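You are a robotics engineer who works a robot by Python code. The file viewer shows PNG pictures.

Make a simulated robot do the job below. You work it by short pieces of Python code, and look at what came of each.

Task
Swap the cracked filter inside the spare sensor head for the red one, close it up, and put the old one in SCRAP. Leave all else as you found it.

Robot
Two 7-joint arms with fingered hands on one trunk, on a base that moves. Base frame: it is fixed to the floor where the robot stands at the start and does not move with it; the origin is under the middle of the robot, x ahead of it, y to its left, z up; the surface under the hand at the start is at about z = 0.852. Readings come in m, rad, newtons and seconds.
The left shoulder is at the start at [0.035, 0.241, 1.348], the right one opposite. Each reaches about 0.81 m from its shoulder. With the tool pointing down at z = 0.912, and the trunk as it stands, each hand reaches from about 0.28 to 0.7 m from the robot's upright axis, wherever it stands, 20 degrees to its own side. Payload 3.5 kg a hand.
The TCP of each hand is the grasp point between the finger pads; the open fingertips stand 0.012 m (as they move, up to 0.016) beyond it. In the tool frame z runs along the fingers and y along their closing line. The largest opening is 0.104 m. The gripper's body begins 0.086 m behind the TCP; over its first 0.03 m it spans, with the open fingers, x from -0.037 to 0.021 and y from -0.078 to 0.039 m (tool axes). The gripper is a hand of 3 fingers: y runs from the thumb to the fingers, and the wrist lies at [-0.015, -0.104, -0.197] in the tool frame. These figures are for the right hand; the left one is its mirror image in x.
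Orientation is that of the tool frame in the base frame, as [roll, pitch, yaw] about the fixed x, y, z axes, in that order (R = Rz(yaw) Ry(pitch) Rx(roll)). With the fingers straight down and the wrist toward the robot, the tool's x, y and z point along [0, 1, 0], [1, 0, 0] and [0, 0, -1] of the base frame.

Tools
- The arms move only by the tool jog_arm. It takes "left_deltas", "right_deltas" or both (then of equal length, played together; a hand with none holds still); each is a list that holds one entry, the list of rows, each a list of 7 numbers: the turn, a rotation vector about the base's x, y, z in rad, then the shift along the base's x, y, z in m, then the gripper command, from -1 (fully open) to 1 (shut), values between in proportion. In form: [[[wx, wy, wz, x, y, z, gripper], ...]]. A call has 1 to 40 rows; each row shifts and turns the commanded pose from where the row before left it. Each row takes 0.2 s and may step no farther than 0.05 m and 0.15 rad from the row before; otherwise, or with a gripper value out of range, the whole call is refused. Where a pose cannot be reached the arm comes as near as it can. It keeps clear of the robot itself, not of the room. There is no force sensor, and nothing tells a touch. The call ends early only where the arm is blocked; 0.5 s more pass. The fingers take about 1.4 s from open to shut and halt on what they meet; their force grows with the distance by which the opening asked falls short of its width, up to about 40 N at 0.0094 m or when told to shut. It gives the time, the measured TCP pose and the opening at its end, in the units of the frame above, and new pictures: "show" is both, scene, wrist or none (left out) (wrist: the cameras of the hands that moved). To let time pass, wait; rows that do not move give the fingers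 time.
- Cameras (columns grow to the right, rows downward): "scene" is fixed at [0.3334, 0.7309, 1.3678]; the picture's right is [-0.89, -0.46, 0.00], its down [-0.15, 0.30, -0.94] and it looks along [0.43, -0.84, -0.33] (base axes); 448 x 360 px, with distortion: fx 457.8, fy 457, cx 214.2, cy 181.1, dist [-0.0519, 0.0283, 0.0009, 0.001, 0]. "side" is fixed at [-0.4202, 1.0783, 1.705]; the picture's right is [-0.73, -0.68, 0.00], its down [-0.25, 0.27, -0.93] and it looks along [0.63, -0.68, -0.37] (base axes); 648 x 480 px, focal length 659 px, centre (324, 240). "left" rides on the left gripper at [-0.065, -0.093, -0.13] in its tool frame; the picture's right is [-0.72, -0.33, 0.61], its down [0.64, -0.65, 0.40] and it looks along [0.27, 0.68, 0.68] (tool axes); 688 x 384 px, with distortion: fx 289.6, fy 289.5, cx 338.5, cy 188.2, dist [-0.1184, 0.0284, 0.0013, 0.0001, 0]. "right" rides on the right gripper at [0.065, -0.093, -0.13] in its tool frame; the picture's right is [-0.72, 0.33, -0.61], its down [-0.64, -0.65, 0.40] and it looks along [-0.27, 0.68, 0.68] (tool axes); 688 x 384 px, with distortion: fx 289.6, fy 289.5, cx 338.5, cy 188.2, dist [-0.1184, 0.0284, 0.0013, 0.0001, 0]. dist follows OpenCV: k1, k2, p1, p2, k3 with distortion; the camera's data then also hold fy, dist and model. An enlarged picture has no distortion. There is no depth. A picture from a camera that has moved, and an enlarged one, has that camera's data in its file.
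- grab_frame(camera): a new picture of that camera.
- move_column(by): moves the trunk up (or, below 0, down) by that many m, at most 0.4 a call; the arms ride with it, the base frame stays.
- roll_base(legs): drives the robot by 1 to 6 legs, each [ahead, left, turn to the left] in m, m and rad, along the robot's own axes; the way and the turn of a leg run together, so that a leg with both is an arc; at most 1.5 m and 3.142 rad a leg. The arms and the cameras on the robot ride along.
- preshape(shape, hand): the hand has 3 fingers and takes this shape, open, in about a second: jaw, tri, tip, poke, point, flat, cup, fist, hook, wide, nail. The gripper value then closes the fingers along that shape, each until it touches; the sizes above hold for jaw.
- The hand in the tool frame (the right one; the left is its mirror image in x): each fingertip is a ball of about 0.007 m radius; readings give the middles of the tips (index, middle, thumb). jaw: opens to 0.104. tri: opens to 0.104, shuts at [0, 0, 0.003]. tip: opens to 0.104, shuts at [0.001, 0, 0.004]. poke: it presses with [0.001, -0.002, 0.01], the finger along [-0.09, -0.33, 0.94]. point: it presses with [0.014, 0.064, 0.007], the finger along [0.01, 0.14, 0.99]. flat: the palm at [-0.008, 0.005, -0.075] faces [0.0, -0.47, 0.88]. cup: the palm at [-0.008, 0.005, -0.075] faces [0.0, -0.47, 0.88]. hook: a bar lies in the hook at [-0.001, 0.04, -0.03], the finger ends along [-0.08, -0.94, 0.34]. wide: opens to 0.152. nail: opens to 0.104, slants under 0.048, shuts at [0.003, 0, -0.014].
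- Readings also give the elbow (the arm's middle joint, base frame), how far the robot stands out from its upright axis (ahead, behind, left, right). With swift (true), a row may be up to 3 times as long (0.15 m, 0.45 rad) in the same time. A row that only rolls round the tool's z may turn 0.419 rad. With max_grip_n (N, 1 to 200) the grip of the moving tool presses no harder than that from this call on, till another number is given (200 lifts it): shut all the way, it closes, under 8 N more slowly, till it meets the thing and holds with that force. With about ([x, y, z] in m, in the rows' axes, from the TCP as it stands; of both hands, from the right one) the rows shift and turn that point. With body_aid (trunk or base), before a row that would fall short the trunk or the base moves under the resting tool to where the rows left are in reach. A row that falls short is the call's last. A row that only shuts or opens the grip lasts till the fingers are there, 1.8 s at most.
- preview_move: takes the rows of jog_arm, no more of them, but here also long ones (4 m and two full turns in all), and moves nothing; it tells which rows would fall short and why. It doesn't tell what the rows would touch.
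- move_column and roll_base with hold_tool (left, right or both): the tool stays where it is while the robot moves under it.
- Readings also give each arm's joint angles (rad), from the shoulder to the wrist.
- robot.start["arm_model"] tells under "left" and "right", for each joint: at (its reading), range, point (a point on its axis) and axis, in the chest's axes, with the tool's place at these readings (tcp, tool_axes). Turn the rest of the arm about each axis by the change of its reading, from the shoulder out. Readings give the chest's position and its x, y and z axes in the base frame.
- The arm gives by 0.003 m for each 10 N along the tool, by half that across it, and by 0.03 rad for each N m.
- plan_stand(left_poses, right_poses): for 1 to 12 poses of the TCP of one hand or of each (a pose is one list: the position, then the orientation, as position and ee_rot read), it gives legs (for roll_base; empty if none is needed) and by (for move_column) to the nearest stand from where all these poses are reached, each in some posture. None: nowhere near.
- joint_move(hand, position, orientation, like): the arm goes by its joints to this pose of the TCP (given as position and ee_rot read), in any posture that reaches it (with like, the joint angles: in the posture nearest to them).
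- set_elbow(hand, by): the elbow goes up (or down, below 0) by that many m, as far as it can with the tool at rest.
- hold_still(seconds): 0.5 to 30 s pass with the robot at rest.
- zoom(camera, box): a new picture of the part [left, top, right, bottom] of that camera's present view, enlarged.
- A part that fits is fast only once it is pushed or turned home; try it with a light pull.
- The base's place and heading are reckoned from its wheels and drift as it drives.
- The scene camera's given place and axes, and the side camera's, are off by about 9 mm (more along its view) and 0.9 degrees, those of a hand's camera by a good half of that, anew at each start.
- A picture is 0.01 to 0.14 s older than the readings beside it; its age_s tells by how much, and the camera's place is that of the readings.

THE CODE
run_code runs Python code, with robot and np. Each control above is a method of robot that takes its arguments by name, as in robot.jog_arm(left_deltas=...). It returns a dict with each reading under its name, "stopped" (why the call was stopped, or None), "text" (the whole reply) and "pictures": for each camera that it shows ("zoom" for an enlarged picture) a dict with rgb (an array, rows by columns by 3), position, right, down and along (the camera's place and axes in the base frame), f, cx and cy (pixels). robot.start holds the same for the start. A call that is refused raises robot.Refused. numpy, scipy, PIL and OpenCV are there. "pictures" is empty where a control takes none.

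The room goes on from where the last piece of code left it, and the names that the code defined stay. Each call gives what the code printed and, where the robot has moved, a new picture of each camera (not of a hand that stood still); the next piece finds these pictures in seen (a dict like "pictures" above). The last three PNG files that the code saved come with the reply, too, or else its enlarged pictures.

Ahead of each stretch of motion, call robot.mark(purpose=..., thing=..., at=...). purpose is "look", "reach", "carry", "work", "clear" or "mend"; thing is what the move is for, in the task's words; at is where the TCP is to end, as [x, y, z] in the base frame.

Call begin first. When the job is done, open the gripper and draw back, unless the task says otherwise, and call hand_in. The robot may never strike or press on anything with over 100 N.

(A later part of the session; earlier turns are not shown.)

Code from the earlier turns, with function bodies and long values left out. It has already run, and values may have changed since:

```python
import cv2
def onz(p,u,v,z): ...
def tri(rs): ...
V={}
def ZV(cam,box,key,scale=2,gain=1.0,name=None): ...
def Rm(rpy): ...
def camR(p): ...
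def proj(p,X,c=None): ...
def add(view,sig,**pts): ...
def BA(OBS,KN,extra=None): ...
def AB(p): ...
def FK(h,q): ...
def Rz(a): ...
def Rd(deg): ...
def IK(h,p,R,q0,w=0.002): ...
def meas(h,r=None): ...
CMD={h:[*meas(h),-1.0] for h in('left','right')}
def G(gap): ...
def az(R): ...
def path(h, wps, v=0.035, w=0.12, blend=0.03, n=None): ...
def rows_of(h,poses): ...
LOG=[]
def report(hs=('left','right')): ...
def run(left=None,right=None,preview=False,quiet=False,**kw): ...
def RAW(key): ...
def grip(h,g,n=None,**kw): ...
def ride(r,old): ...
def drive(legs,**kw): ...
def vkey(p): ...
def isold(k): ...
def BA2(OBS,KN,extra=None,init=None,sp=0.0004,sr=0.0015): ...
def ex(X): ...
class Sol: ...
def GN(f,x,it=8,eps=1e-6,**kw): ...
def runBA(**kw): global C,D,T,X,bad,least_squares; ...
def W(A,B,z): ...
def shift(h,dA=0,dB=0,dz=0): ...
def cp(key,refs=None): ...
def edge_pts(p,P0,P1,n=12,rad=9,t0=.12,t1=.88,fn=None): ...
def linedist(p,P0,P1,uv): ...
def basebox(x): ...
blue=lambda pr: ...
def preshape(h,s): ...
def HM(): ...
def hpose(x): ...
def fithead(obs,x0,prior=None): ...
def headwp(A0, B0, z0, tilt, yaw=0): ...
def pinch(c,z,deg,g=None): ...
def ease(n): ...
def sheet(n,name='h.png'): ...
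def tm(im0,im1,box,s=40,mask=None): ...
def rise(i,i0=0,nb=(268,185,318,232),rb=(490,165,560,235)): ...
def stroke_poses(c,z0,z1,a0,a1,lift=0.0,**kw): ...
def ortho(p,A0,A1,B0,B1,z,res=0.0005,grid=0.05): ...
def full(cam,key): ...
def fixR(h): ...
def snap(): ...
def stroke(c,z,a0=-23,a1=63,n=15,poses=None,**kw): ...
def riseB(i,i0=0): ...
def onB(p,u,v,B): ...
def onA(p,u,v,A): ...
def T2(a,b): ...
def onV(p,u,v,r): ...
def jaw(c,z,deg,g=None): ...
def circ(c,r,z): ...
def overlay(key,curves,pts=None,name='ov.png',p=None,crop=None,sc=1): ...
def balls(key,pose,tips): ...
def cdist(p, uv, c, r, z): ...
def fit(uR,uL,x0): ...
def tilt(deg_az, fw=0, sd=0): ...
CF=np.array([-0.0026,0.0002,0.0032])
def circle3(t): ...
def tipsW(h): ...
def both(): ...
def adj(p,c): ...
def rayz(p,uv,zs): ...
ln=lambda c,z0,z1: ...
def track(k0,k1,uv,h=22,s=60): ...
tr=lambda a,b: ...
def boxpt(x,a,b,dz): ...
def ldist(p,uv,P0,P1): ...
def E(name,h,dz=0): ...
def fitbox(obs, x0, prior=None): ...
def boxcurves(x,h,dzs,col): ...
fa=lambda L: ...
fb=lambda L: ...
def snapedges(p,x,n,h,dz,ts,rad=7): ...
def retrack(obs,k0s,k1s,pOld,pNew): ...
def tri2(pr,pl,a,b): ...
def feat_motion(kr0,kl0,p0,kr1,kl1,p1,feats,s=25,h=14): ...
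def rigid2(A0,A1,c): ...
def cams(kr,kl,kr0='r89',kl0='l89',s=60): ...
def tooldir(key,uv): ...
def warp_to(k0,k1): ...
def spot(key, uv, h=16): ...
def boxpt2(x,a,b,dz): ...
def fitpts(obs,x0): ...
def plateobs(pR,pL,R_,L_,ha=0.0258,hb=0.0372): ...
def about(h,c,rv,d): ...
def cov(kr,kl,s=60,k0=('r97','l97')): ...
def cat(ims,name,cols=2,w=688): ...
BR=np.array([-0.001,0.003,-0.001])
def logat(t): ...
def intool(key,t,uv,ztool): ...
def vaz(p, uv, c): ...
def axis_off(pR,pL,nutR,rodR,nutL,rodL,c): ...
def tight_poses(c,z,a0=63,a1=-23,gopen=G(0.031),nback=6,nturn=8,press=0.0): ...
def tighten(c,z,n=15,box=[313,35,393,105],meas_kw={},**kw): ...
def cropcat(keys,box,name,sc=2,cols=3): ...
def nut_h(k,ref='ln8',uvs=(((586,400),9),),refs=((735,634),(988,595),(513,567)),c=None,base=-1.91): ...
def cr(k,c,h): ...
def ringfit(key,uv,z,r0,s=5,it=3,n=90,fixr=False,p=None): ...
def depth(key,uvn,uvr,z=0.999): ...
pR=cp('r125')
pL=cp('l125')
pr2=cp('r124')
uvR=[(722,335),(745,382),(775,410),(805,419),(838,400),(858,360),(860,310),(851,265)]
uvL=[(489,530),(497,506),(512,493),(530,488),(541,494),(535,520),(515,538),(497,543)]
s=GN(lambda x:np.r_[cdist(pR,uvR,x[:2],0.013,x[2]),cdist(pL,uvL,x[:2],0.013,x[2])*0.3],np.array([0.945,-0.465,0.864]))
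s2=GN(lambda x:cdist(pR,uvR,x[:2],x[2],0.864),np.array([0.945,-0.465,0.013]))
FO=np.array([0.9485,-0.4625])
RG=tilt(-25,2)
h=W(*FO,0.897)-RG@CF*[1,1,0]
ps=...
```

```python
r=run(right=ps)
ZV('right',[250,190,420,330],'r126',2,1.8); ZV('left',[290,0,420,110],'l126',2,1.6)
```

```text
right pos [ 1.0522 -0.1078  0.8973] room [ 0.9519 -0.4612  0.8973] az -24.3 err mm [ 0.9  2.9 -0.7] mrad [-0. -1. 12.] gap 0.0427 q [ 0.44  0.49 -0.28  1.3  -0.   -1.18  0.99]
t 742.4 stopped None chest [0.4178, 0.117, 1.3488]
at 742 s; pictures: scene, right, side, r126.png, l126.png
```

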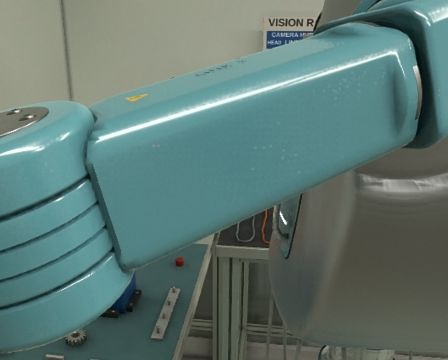

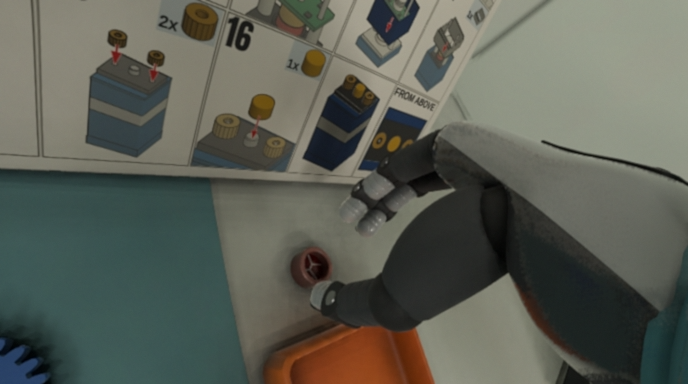

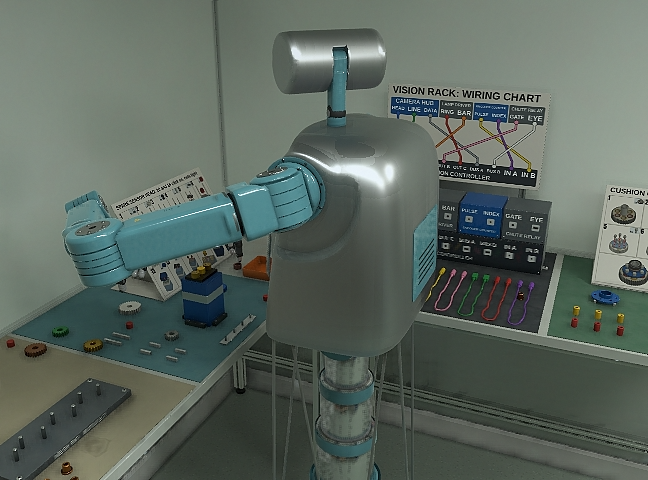

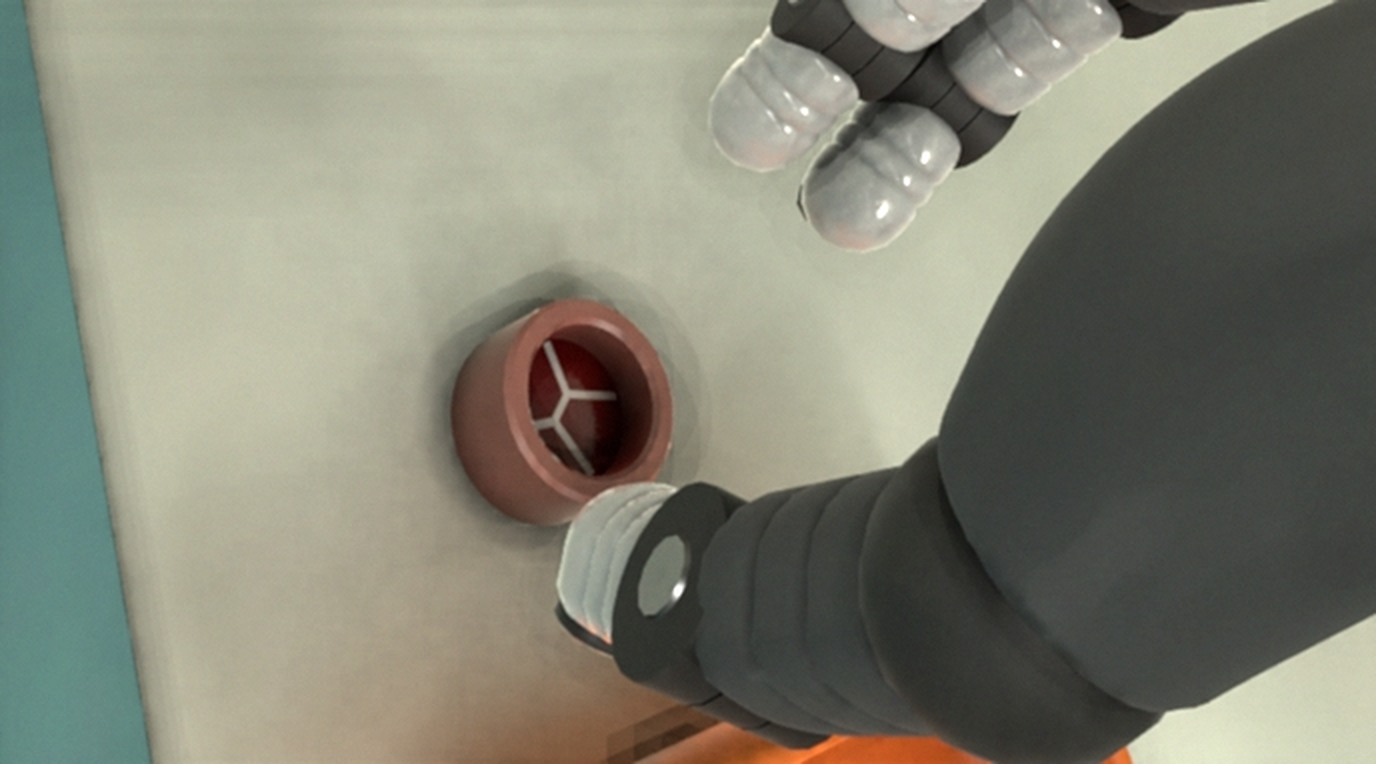

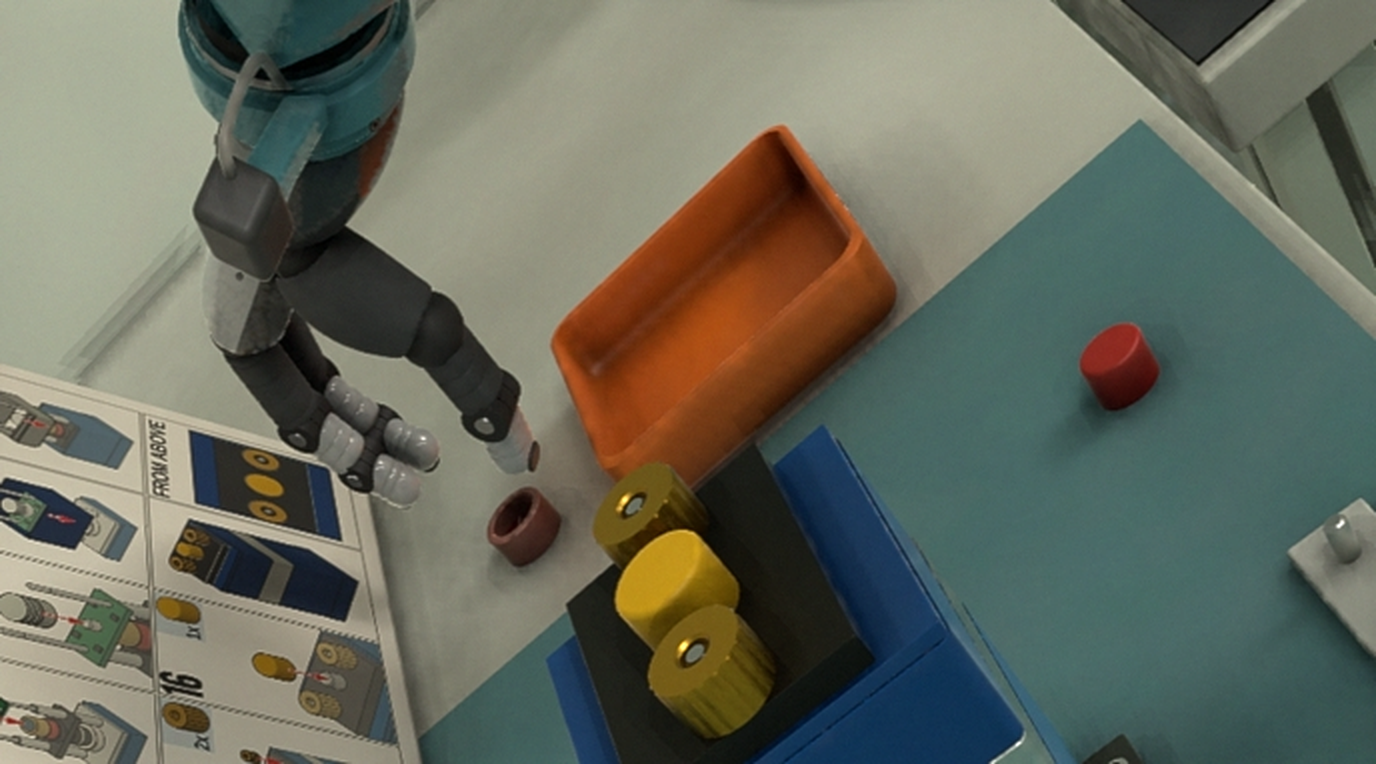

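```python
p6=cp('r126')
uv6=[(575,299),(535,316),(508,355),(503,400),(520,458),(560,495),(668,450),(673,410),(655,350),(620,313)]
s=GN(lambda x:np.r_[cdist(p6,uv6,x[:2],x[3],x[2]),cdist(pR,uvR,x[:2],x[3],x[2]),cdist(pL,uvL,x[:2],x[3],x[2])*0.3],np.array([0.948,-0.462,0.865,0.013])); print(s.x,s.fun.round(1))
for z in (0.864,0.866): 
    s2=GN(lambda x:cdist(p6,uv6,x[:2],x[2],z),np.array([0.948,-0.462,0.013])); print(z,s2.x,s2.fun.round(1))
uvb=[(453,395),(455,440),(478,490),(520,521),(545,525)]
s3=GN(lambda x:cdist(p6,uvb,s.x[:2],s.x[3],x[0]),np.array([0.852])); print(s3.x,s3.fun.round(1))
```

```text
[ 0.9497 -0.4638  0.8649  0.0132] [ 0.7 -1.4 -0.   0.2  1.4 -2.7 -4.5 -2.7 -0.7  0.  -1.   1.9  1.4  0.5 -1.4  2.   2.   1.1 -0.6  0.9  0.7 -0.   0.3  0.6 -0.3 -1.4]
0.864 [ 0.9501 -0.4643  0.0131] [ 0.7 -2.  -0.5  0.2  2.3 -0.6 -1.3 -0.1  1.   0.9]
0.866 [ 0.9498 -0.4628  0.0129] [ 0.7 -2.  -0.5  0.2  2.3 -0.6 -1.3 -0.1  1.   0.9]
[0.8533] [ 2.2  0.9 -0.2 -2.9 -4.9]
at 742 s; pictures: none, as the robot has not moved
```

```python
FO=np.array([0.950,-0.464]); P,R=meas('right'); b=P-CMD['right'][0]; b=0.5*(b+BR)
tgt=W(*FO,0.8648)-R@(CF*[1,1,0])
robot.mark(purpose='reach',thing='cracked filter',at=tgt.tolist())
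ps=path('right',[(tgt+[0,0,0.016]-b,None,G(0.04)),(tgt-b,None,G(0.038))],v=[0.007,0.005]); ps.append((ps[-1][0],ps[-1][1],1.0))
r=run(right=ps,max_grip_n=5); print(r['right_fingertips'])
ZV('right',[250,190,420,330],'r127',2,1.8); ZV('left',[290,0,420,110],'l127',2,1.6)
```

```text
right pos [ 1.0524 -0.1099  0.866 ] room [ 0.9513 -0.4632  0.866 ] az -24.3 err mm [0.1 1.7 0.4] mrad [-2.  0. 12.] gap 0.0221 q [ 0.44  0.46 -0.29  1.17 -0.04 -1.07  1.01]
t 746.0 stopped None chest [0.4178, 0.117, 1.3488]
[[0.006, 0.0179, 0.0043], [-0.011, 0.0167, 0.004], [0.0004, -0.0185, 0.0032]]
at 746 s; pictures: scene, right, side, r127.png, l127.png
```

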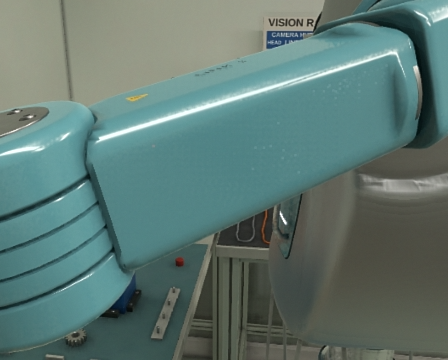

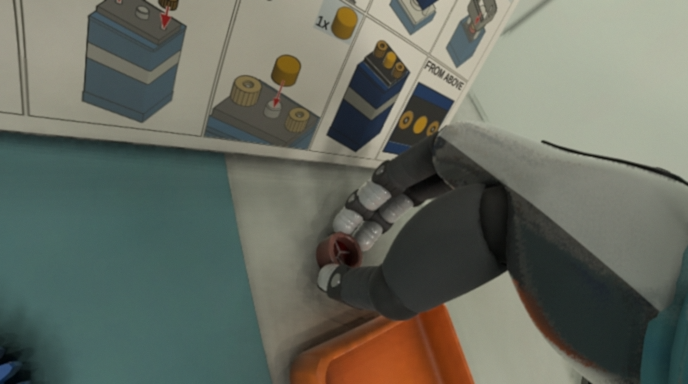

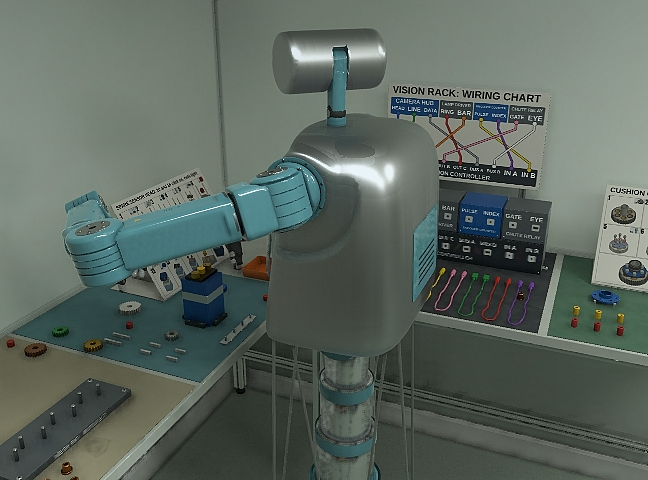

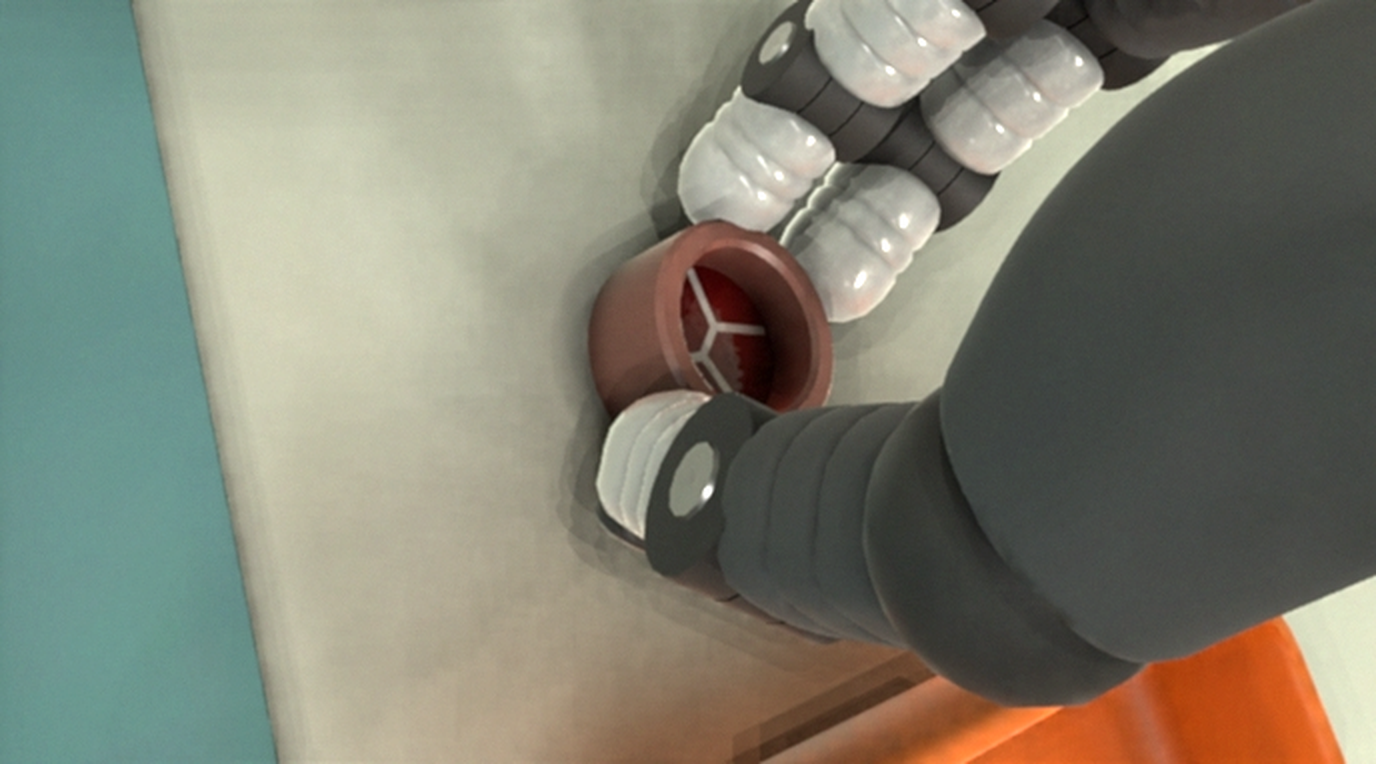

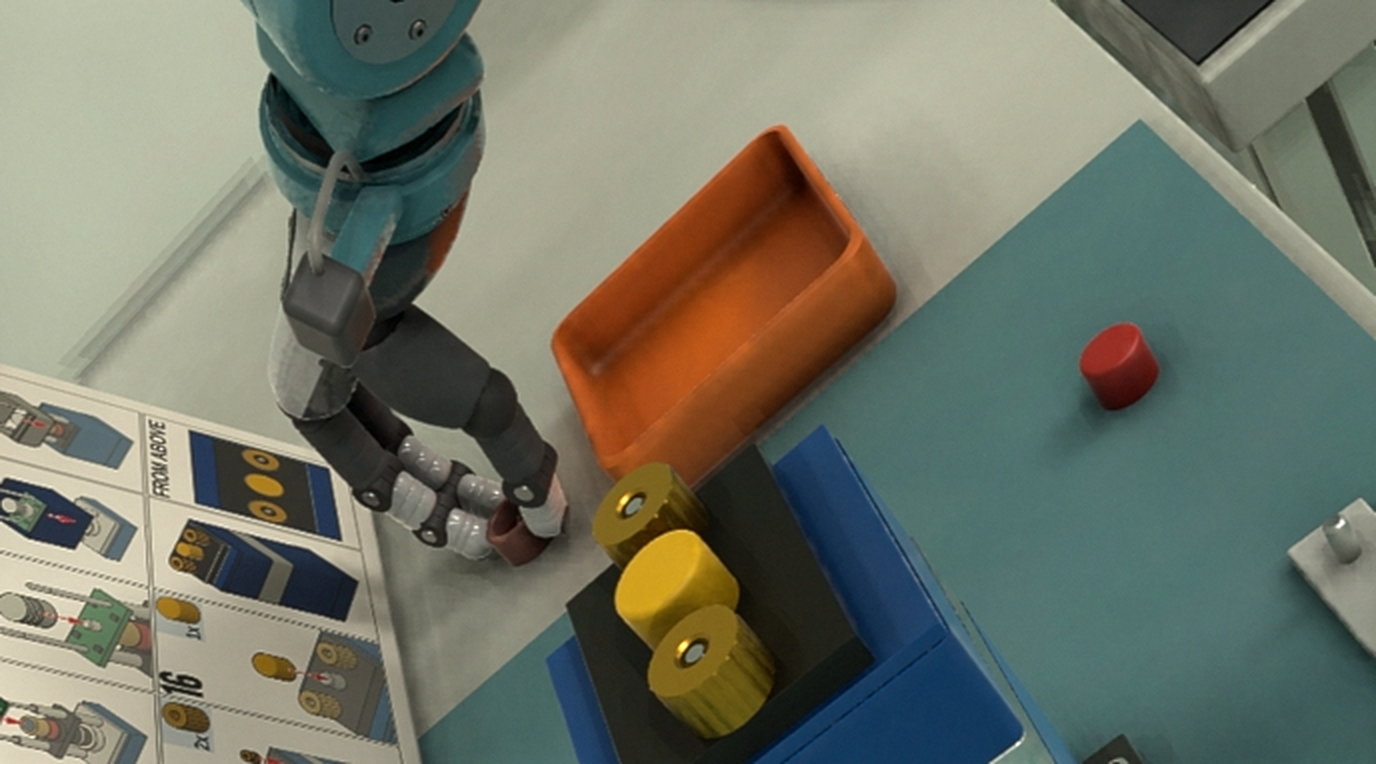

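```python
TC=np.array([0.854,-0.475]); p,R,g=CMD['right']
robot.mark(purpose='carry',thing='cracked filter',at=W(*TC,0.871).tolist())
ps=path('right',[(p+[0,0,0.02],None,None),(shift('right',-0.01,0,0.05),None,None),(W(*TC,0.916)+W(0.012,0,0)-BR,None,None),(W(*TC,0.895)-BR,None,None),(W(*TC,0.877)-BR,None,None)],v=[0.008,0.014,0.018,0.01,0.006])
r=run(right=ps); print(r['right_fingertips'])
ZV('right',[230,170,450,370],'r128',2,1.8); ZV('left',[310,0,420,90],'l128',2,1.6)
```

```text
right pos [ 0.9651 -0.1554  0.8761] room [ 0.8537 -0.4761  0.8761] az -24.3 err mm [-0.9  1.9 -1.9] mrad [-0. -1. 12.] gap 0.0224 q [ 0.07  0.6  -0.16  1.64  0.01 -1.18  1.07]
t 749.7 stopped None chest [0.4178, 0.1169, 1.3489]
[[0.006, 0.0179, 0.0043], [-0.0103, 0.0173, 0.0024], [0.0002, -0.0178, 0.0019]]
at 750 s; pictures: scene, right, side, r128.png, l128.png
```

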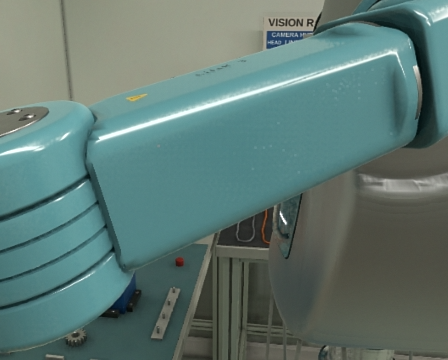

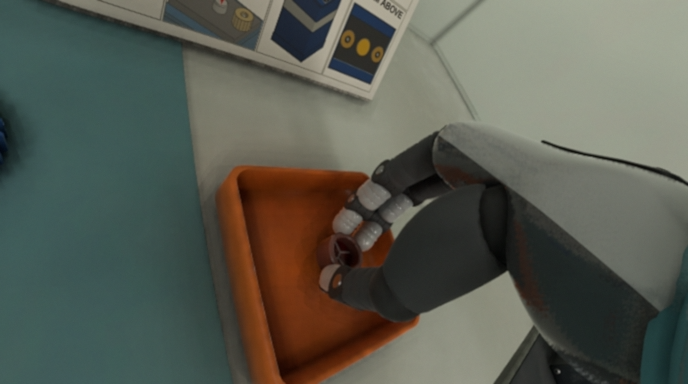

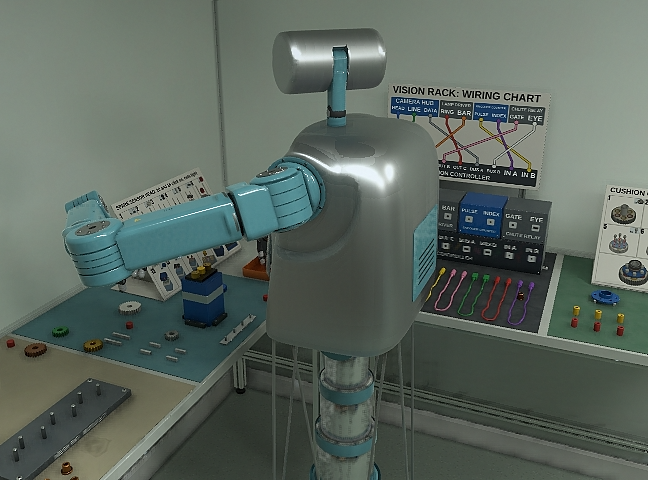

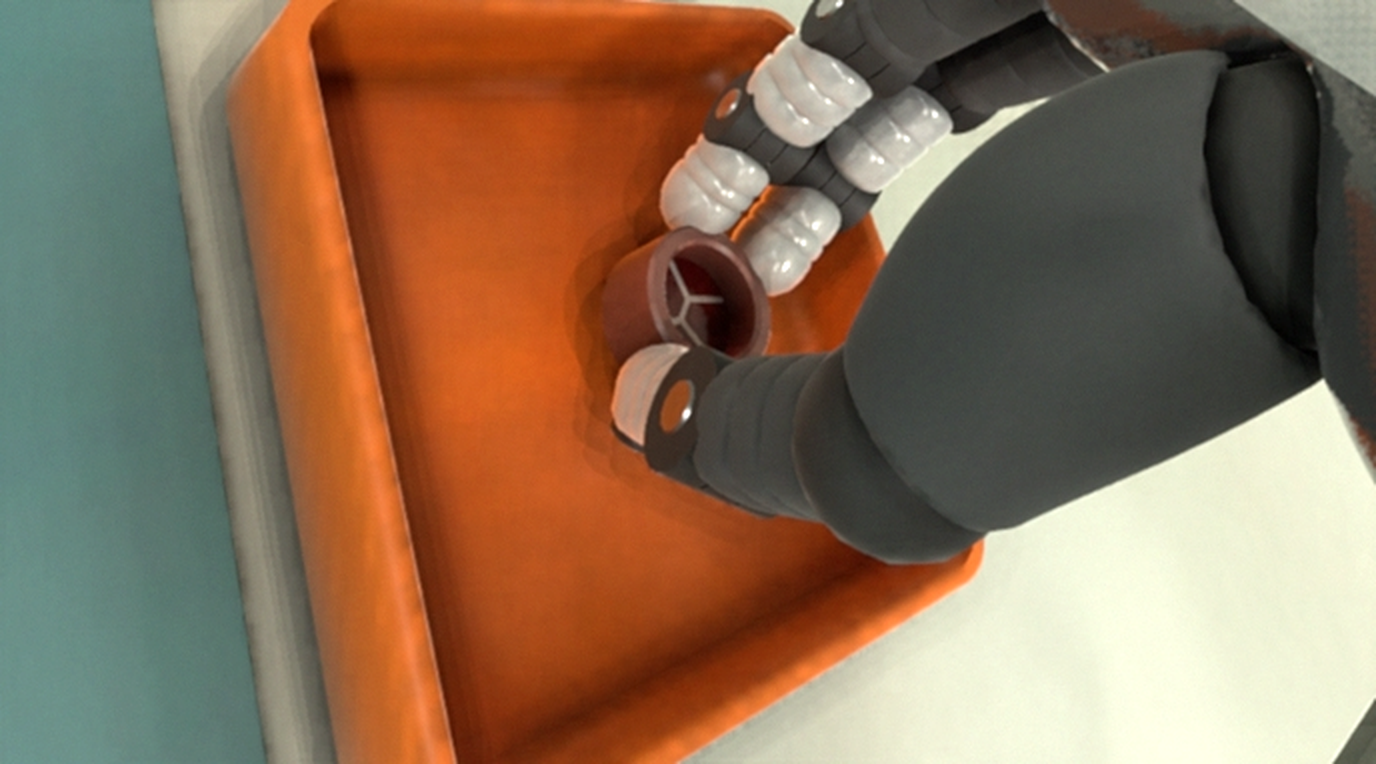

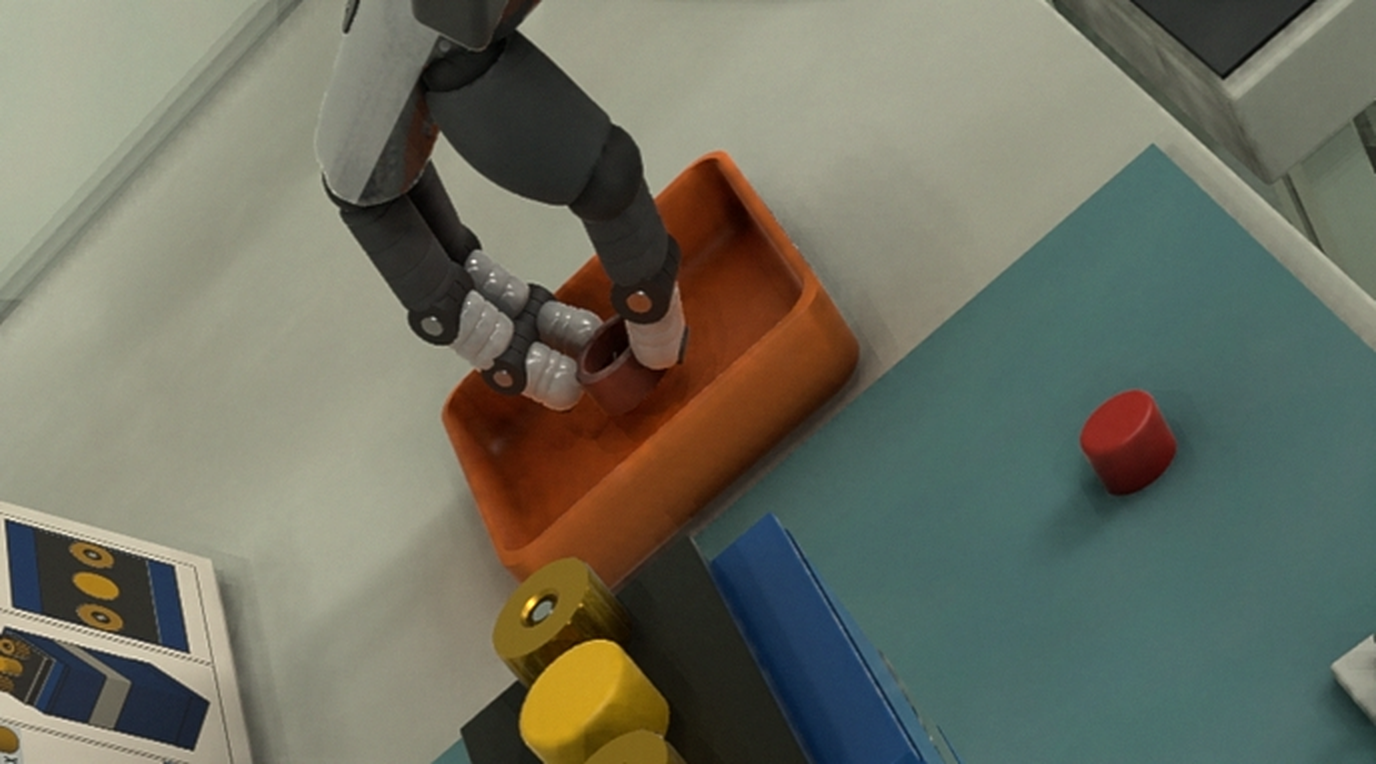

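```python
p,R,g=CMD['right']
ps=path('right',[(p-[0,0,0.0063],None,None)],v=0.003); ps+=[ps[-1]]; ps.append((ps[-1][0],R,G(0.038)))
r=run(right=ps)
robot.mark(purpose='reach',thing='spare sensor head',at=W(0.8672,-0.148,1.035).tolist())
p=CMD['right'][0]; HC=np.array([0.8683,-0.1481])
ps=path('right',[(p+[0,0,0.035],None,None),(W(0.855,-0.44,0.98),tilt(-20,1),G(0.06)),(W(0.86,-0.30,1.05),Rd(5),G(0.09)),(W(*HC,1.055)-BR,Rd(20.5),-1.0),(W(*HC,1.035)-BR,None,None)],v=[0.012,0.028,0.035,0.03,0.008])
r=run(right=ps)
ZV('left',[310,0,420,90],'l129',2,1.6); ZV('right',[215,185,400,335],'r129',2,1.6)
for r in LOG:
    if r['clock']<66:
        p,R=meas('right',r); pl,Rl=meas('left',r); print(r['clock'],r['robot x, y, heading'],p.round(4),'az %.1f'%az(R),R[2].round(3),r['right_finger_gap'],np.round(r['right_joint angles'],2),'L',pl.round(3),'%.0f'%az(Rl),r['stands out'])
```

```text
right pos [ 0.9665 -0.1555  0.8712] room [ 0.855  -0.4767  0.8712] az -24.3 err mm [ 0.5  1.8 -0.5] mrad [-0. -1. 12.] gap 0.0376 q [ 0.07  0.59 -0.17  1.61  0.   -1.16  1.07]
t 752.1 stopped None chest [0.4178, 0.1169, 1.3489]
right pos [0.8669 0.1585 1.0341] room [ 0.8688 -0.1476  1.0341] az 21.2 err mm [-0.7  3.7 -1.9] mrad [-6.  1. 12.] gap 0.1002 q [ 0.52  0.34 -0.69  2.05  0.16 -1.7   0.74]
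t 756.4 stopped None chest [0.4178, 0.1169, 1.349]
3.3 [0.0003, -0.0013, 0.0] [ 0.4196 -0.3877  1.0343] az -66.5 [-0.003 -0.004 -1.   ] 0.1036 [ 0.41  0.78 -0.42  2.04  0.23 -2.01  1.54] L [0.47  0.132 1.067] -80 [0.524, 0.24, 0.482, 0.522]
5.0 [0.0003, -0.0013, 0.0] [ 0.4194 -0.3881  0.9675] az -66.5 [-0.003 -0.004 -1.   ] 0.0952 [ 0.31  0.74 -0.47  1.91  0.13 -1.83  1.59] L [0.47  0.131 1.068] -80 [0.524, 0.24, 0.481, 0.511]
6.7 [0.0003, -0.0013, 0.0] [ 0.4192 -0.3876  0.9675] az -66.5 [-0.003 -0.004 -1.   ] 0.0734 [ 0.31  0.74 -0.47  1.92  0.14 -1.83  1.59] L [0.47  0.132 1.068] -80 [0.524, 0.24, 0.481, 0.511]
7.9 [0.0003, -0.0013, 0.0] [ 0.42   -0.3888  0.9912] az -66.3 [ 0.    -0.002 -1.   ] 0.0734 [ 0.35  0.76 -0.45  1.97  0.17 -1.9   1.57] L [0.471 0.13  1.068] -80 [0.525, 0.24, 0.481, 0.517]
11.4 [0.0003, -0.0013, 0.0] [ 0.4491 -0.1145  1.0054] az 0.1 [-0.003  0.002 -1.   ] 0.0714 [ 0.63  0.48 -0.92  2.01  0.23 -1.59  0.99] L [0.472 0.13  1.067] -80 [0.525, 0.24, 0.481, 0.431]
39.4 [0.4047, 0.1094, 0.35] [0.8649 0.1587 1.0046] az 20.1 [-0.002  0.002 -1.   ] 0.071 [ 0.63  0.48 -0.92  2.01  0.23 -1.59  0.99] L [0.802 0.397 1.068] -60 [0.525, 0.24, 0.482, 0.43]
41.7 [0.4047, 0.1094, 0.35] [0.8646 0.1565 0.9807] az 20.1 [-0.002  0.002 -1.   ] 0.0701 [ 0.59  0.48 -0.94  1.97  0.19 -1.52  1.  ] L [0.802 0.397 1.068] -60 [0.525, 0.24, 0.481, 0.431]
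43.1 [0.4047, 0.1094, 0.35] [0.8669 0.1584 0.9764] az 19.5 [ 0.004  0.017 -1.   ] 0.0687 [ 0.58  0.48 -0.94  1.96  0.17 -1.49  1.01] L [0.798 0.396 1.069] -60 [0.523, 0.24, 0.481, 0.43]
44.6 [0.4047, 0.1094, 0.35] [0.864  0.1554 0.9776] az 19.7 [ 0.     0.014 -1.   ] 0.0697 [ 0.58  0.48 -0.94  1.97  0.17 -1.5   1.  ] L [0.801 0.396 1.069] -60 [0.524, 0.24, 0.481, 0.431]
46.0 [0.4047, 0.1094, 0.35] [0.8652 0.1565 0.9805] az 19.5 [-0.002  0.001 -1.   ] 0.0722 [ 0.58  0.48 -0.93  1.97  0.19 -1.52  1.  ] L [0.801 0.397 1.068] -60 [0.525, 0.24, 0.481, 0.431]
48.0 [0.4047, 0.1094, 0.35] [0.8645 0.1591 0.9747] az 20.6 [ 0.001 -0.004 -1.   ] 0.0722 [ 0.58  0.48 -0.94  1.95  0.19 -1.5   0.99] L [0.8   0.397 1.068] -60 [0.525, 0.24, 0.481, 0.43]
49.2 [0.4047, 0.1094, 0.35] [0.8656 0.1585 0.9682] az 20.6 [ 0.001 -0.002 -1.   ] 0.0722 [ 0.57  0.48 -0.94  1.94  0.18 -1.48  0.99] L [0.8   0.397 1.068] -60 [0.525, 0.24, 0.481, 0.43]
52.9 [0.4047, 0.1094, 0.35] [0.8553 0.1834 1.0153] az -25.0 [-0.002  0.006 -1.   ] 0.0454 [ 0.48 -0.09 -0.67  1.75 -0.5  -2.01  1.2 ] L [0.801 0.397 1.068] -60 [0.524, 0.24, 0.481, 0.299]
55.4 [0.4047, 0.1094, 0.35] [0.842  0.1493 1.0338] az 18.5 [-0.006  0.14  -0.99 ] 0.0947 [ 0.33  0.3  -0.68  2.21 -0.12 -1.66  0.74] L [0.801 0.397 1.068] -60 [0.524, 0.24, 0.481, 0.381]
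58.5 [0.4047, 0.1094, 0.35] [0.8511 0.1521 0.9711] az 18.4 [-0.004  0.14  -0.99 ] 0.0927 [ 0.26  0.33 -0.72  2.05 -0.16 -1.44  0.81] L [0.802 0.396 1.069] -60 [0.525, 0.24, 0.481, 0.39]
59.9 [0.4047, 0.1094, 0.35] [0.8498 0.1522 0.971 ] az 18.4 [-0.004  0.14  -0.99 ] 0.0738 [ 0.26  0.33 -0.72  2.05 -0.16 -1.44  0.81] L [0.802 0.396 1.069] -60 [0.524, 0.24, 0.481, 0.391]
62.0 [0.4047, 0.1094, 0.35] [0.8537 0.1544 0.9714] az 19.9 [-0.006  0.098 -0.995] 0.0649 [ 0.3   0.33 -0.7   2.02 -0.09 -1.45  0.77] L [0.801 0.397 1.068] -60 [0.525, 0.24, 0.481, 0.389]
63.8 [0.4047, 0.1094, 0.35] [0.8662 0.1585 0.9689] az 20.0 [-0.002  0.007 -1.   ] 0.064 [ 0.36  0.3  -0.67  1.94  0.02 -1.5   0.72] L [0.801 0.396 1.069] -60 [0.524, 0.24, 0.482, 0.38]
65.2 [0.4047, 0.1094, 0.35] [0.8663 0.158  0.9682] az 20.0 [-0.001  0.004 -1.   ] 0.0965 [ 0.37  0.3  -0.67  1.94  0.02 -1.5   0.72] L [0.801 0.396 1.069] -60 [0.525, 0.24, 0.481, 0.38]
at 756 s; pictures: scene, right, side, l129.png, r129.png
```

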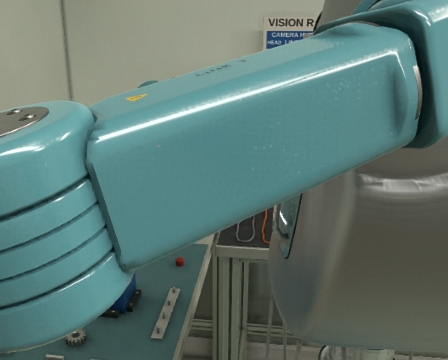

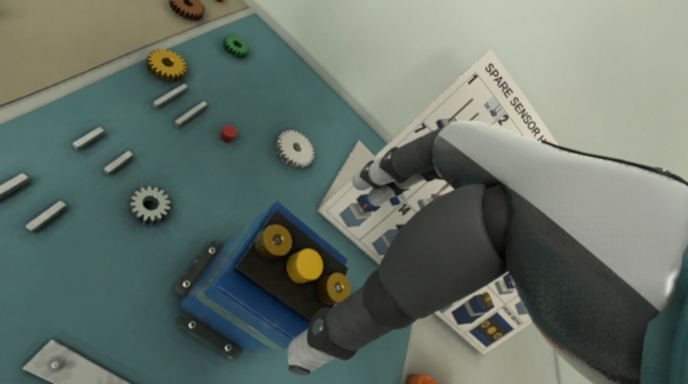

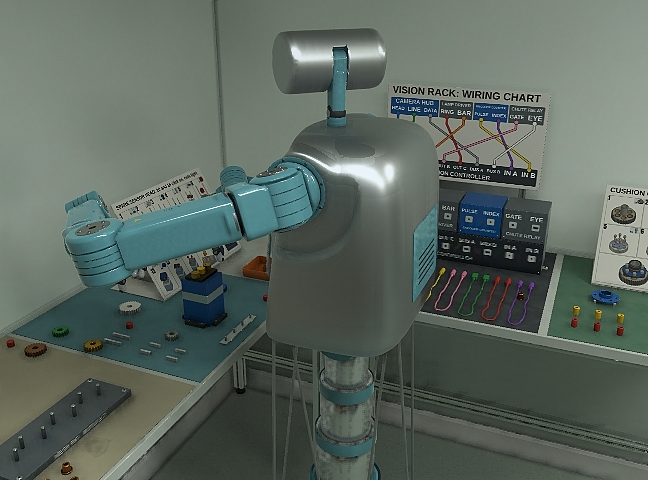

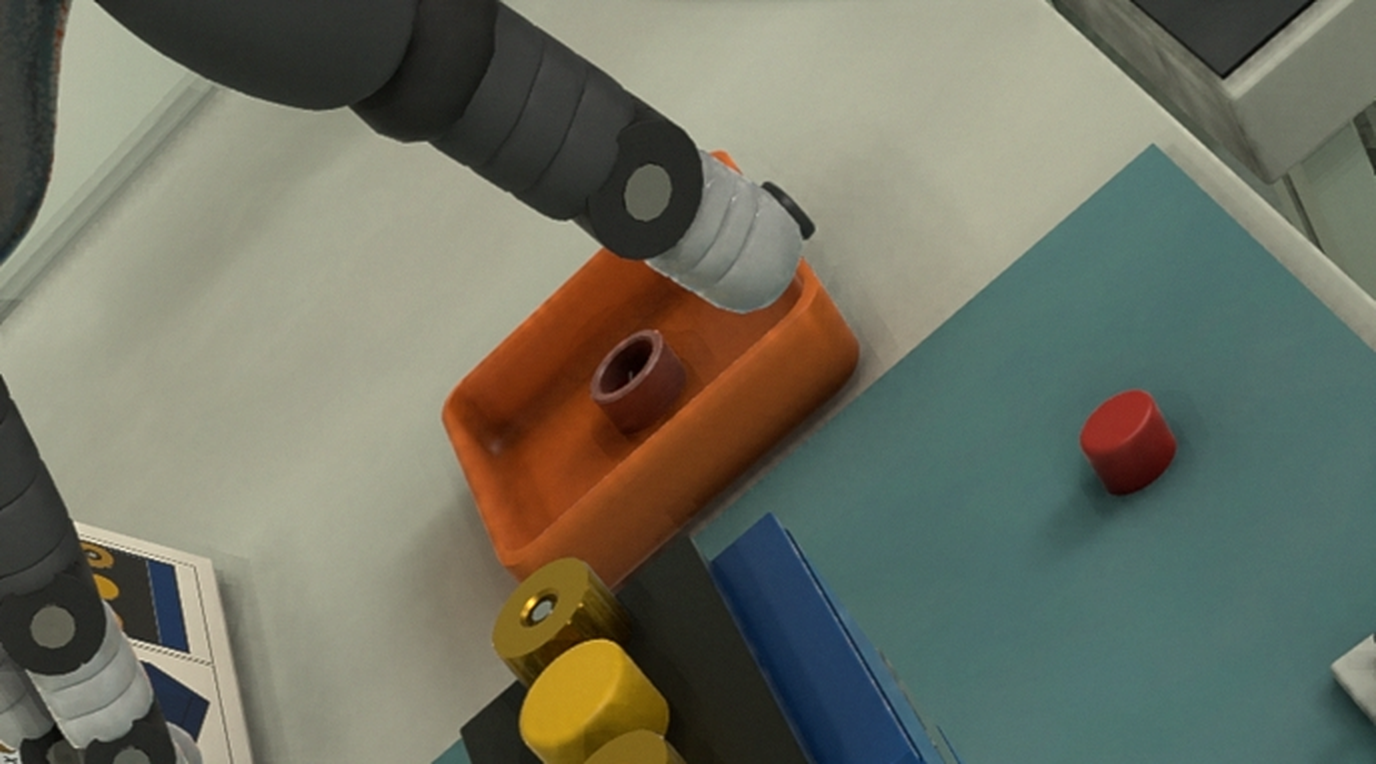

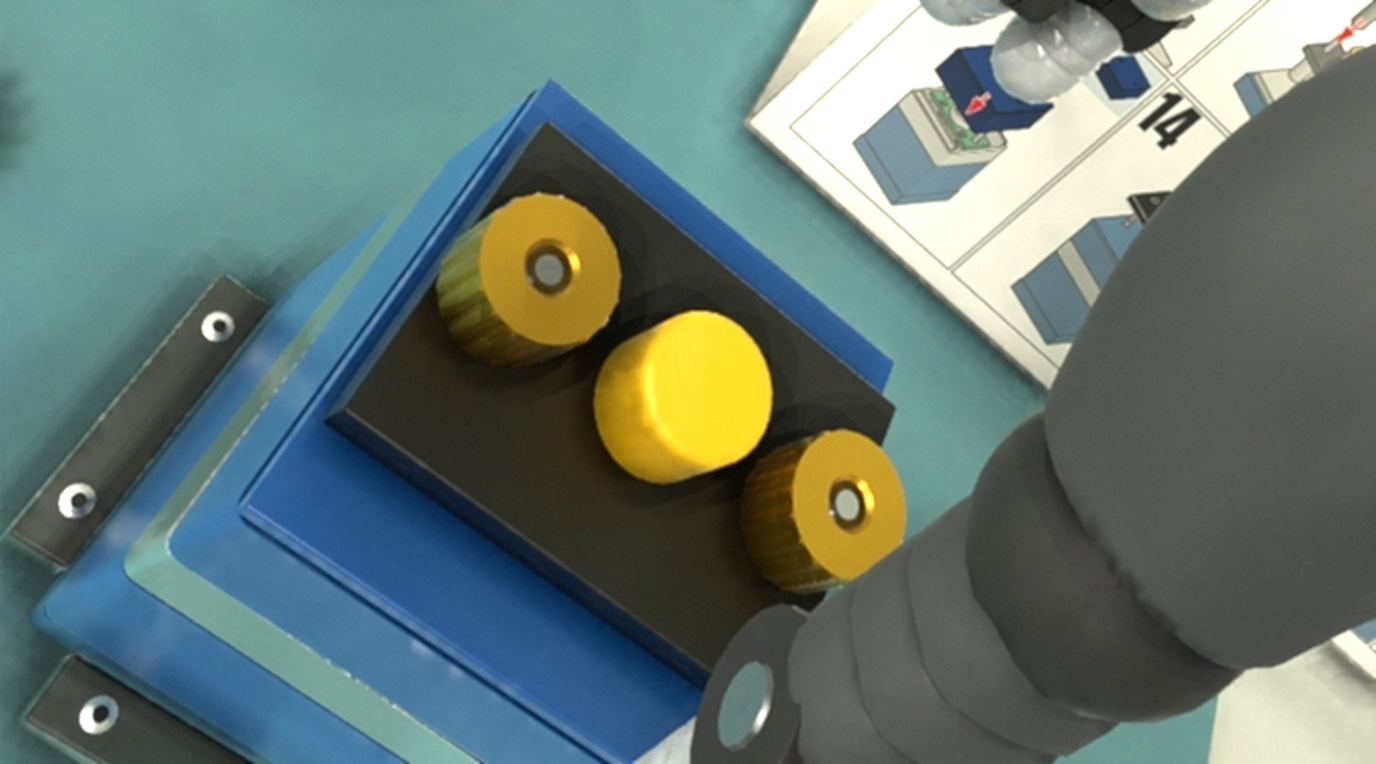

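```python
ZV('left',[325,55,405,125],'l130',2,1.8,name='/tmp/x.png')
def Hrot(k0,k1):
    a,b=cp(k0),cp(k1)
    K=lambda p:np.array([[p['f'],0,p['cx']],[0,p['f'],p['cy']],[0,0,1]])
    return K(b)@camR(b).T@camR(a)@np.linalg.inv(K(a))
w=cv2.warpPerspective(np.asarray(V['l16']['rgb']),Hrot('l16','l130'),(1376,764),flags=cv2.INTER_CUBIC); V['l16w']=dict(V['l130'],rgb=np.clip(w*1.25,0,255).astype(np.uint8))
for n,u,h in [('plate FL',(500,678),25),('plate FR',(880,430),25),('plate BR',(700,90),25),('cap top',(590,235),22),('cap left',(475,330),22),('cap right',(660,315),20),('nutA',(595,421),30),('nutB',(494,180),28),('cover R',(812,58),22),('cover corner',(1005,385),25),('band',(1130,560),30),('band2',(1212,662),25)]:
    print(n,(np.array(track('l130','l16w',u,h=h,s=25))-u).round(1))
cat([V['l16w']['rgb'],V['l130']['rgb']],'a.png',cols=1,w=1100)
pR=cp('r129'); a=ringfit('r129',(551,270),0.999,0.01); b=ringfit('r129',(848,505),0.999,0.01); print(a,b,(a[0]+b[0])/2,np.degrees(np.arctan2(*(a[0]-b[0])[::-1]))-90)
```

```text
plate FL [  4.7 -20.6]
plate FR [  7.6 -20.7]
plate BR [  6.2 -18.5]
cap top [  8.1 -20.9]
cap left [  5.2 -19.2]
cap right [  8.2 -18.9]
nutA [  3.2 -17.7]
nutB [ -3. -13.]
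cover R [  5.2 -18.9]
cover corner [  5.7 -17.7]
band [  4.  -15.9]
band2 [  1.  -16.9]
(array([ 0.868 , -0.1197]), np.float64(0.010193249083364567), np.int64(76)) (array([ 0.8677, -0.1745]), np.float64(0.010145159023568573), np.int64(70)) [ 0.8678 -0.1471] -0.2681109785681173
at 756 s; pictures: x.png, a.png
```

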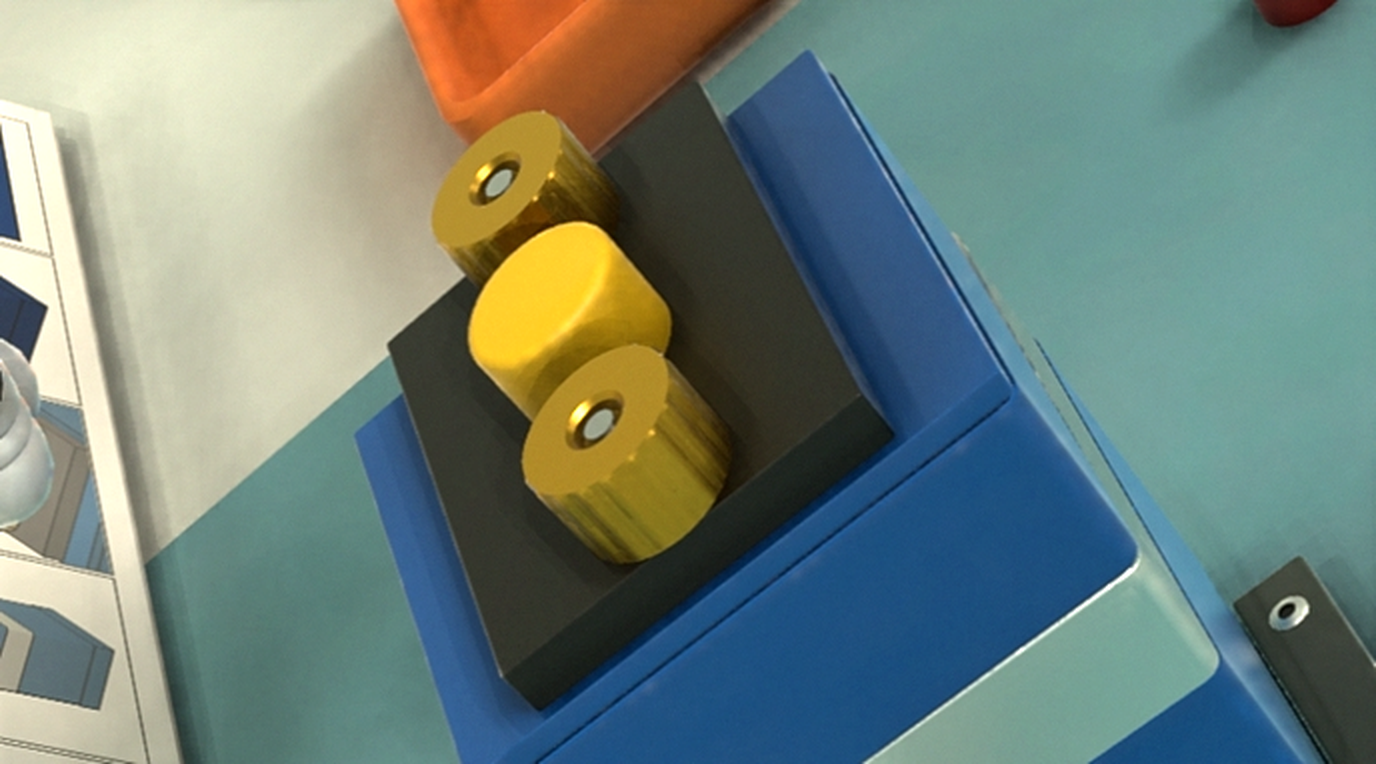

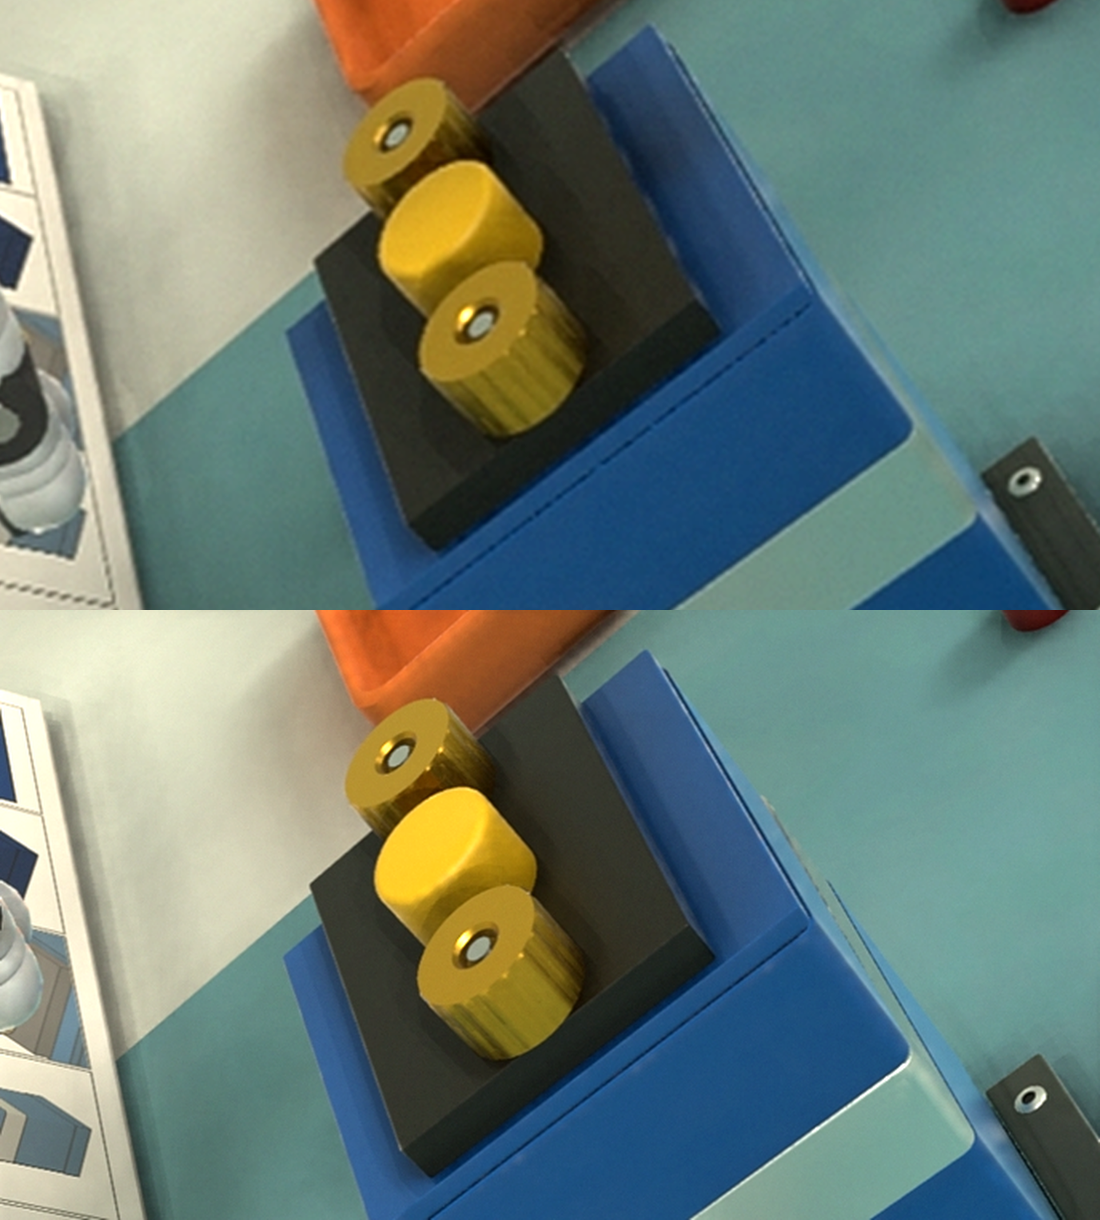

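```python
P,R=meas('right'); b=0.5*(P-CMD['right'][0]+BR)
tgt=W(0.8678,-0.1475,0.968)
robot.mark(purpose='reach',thing='spare sensor head',at=tgt.tolist())
ps=path('right',[(tgt+[0,0,0.025]-b,Rd(20.2),None),(tgt-b,None,G(0.096))],v=[0.014,0.009]); ps.append((ps[-1][0],ps[-1][1],1.0))
r=run(right=ps,max_grip_n=25); print(r['right_fingertips'])
ZV('left',[315,45,435,165],'l131',2,1.8); ZV('right',[215,185,400,384],'r131',2,1.6)
```

```text
right pos [0.8654 0.1568 0.9692] room [ 0.8668 -0.1486  0.9692] az 20.7 err mm [-1.4  1.9 -0.2] mrad [-6.  2.  9.] gap 0.0749 q [ 0.42  0.35 -0.73  1.94  0.07 -1.5   0.78]
t 759.6 stopped None chest [0.4176, 0.1169, 1.349]
[[0.0057, 0.0446, 0.0041], [-0.0106, 0.0456, 0.004], [-0.0001, -0.0428, 0.0034]]
at 760 s; pictures: scene, right, side, l131.png, r131.png
```

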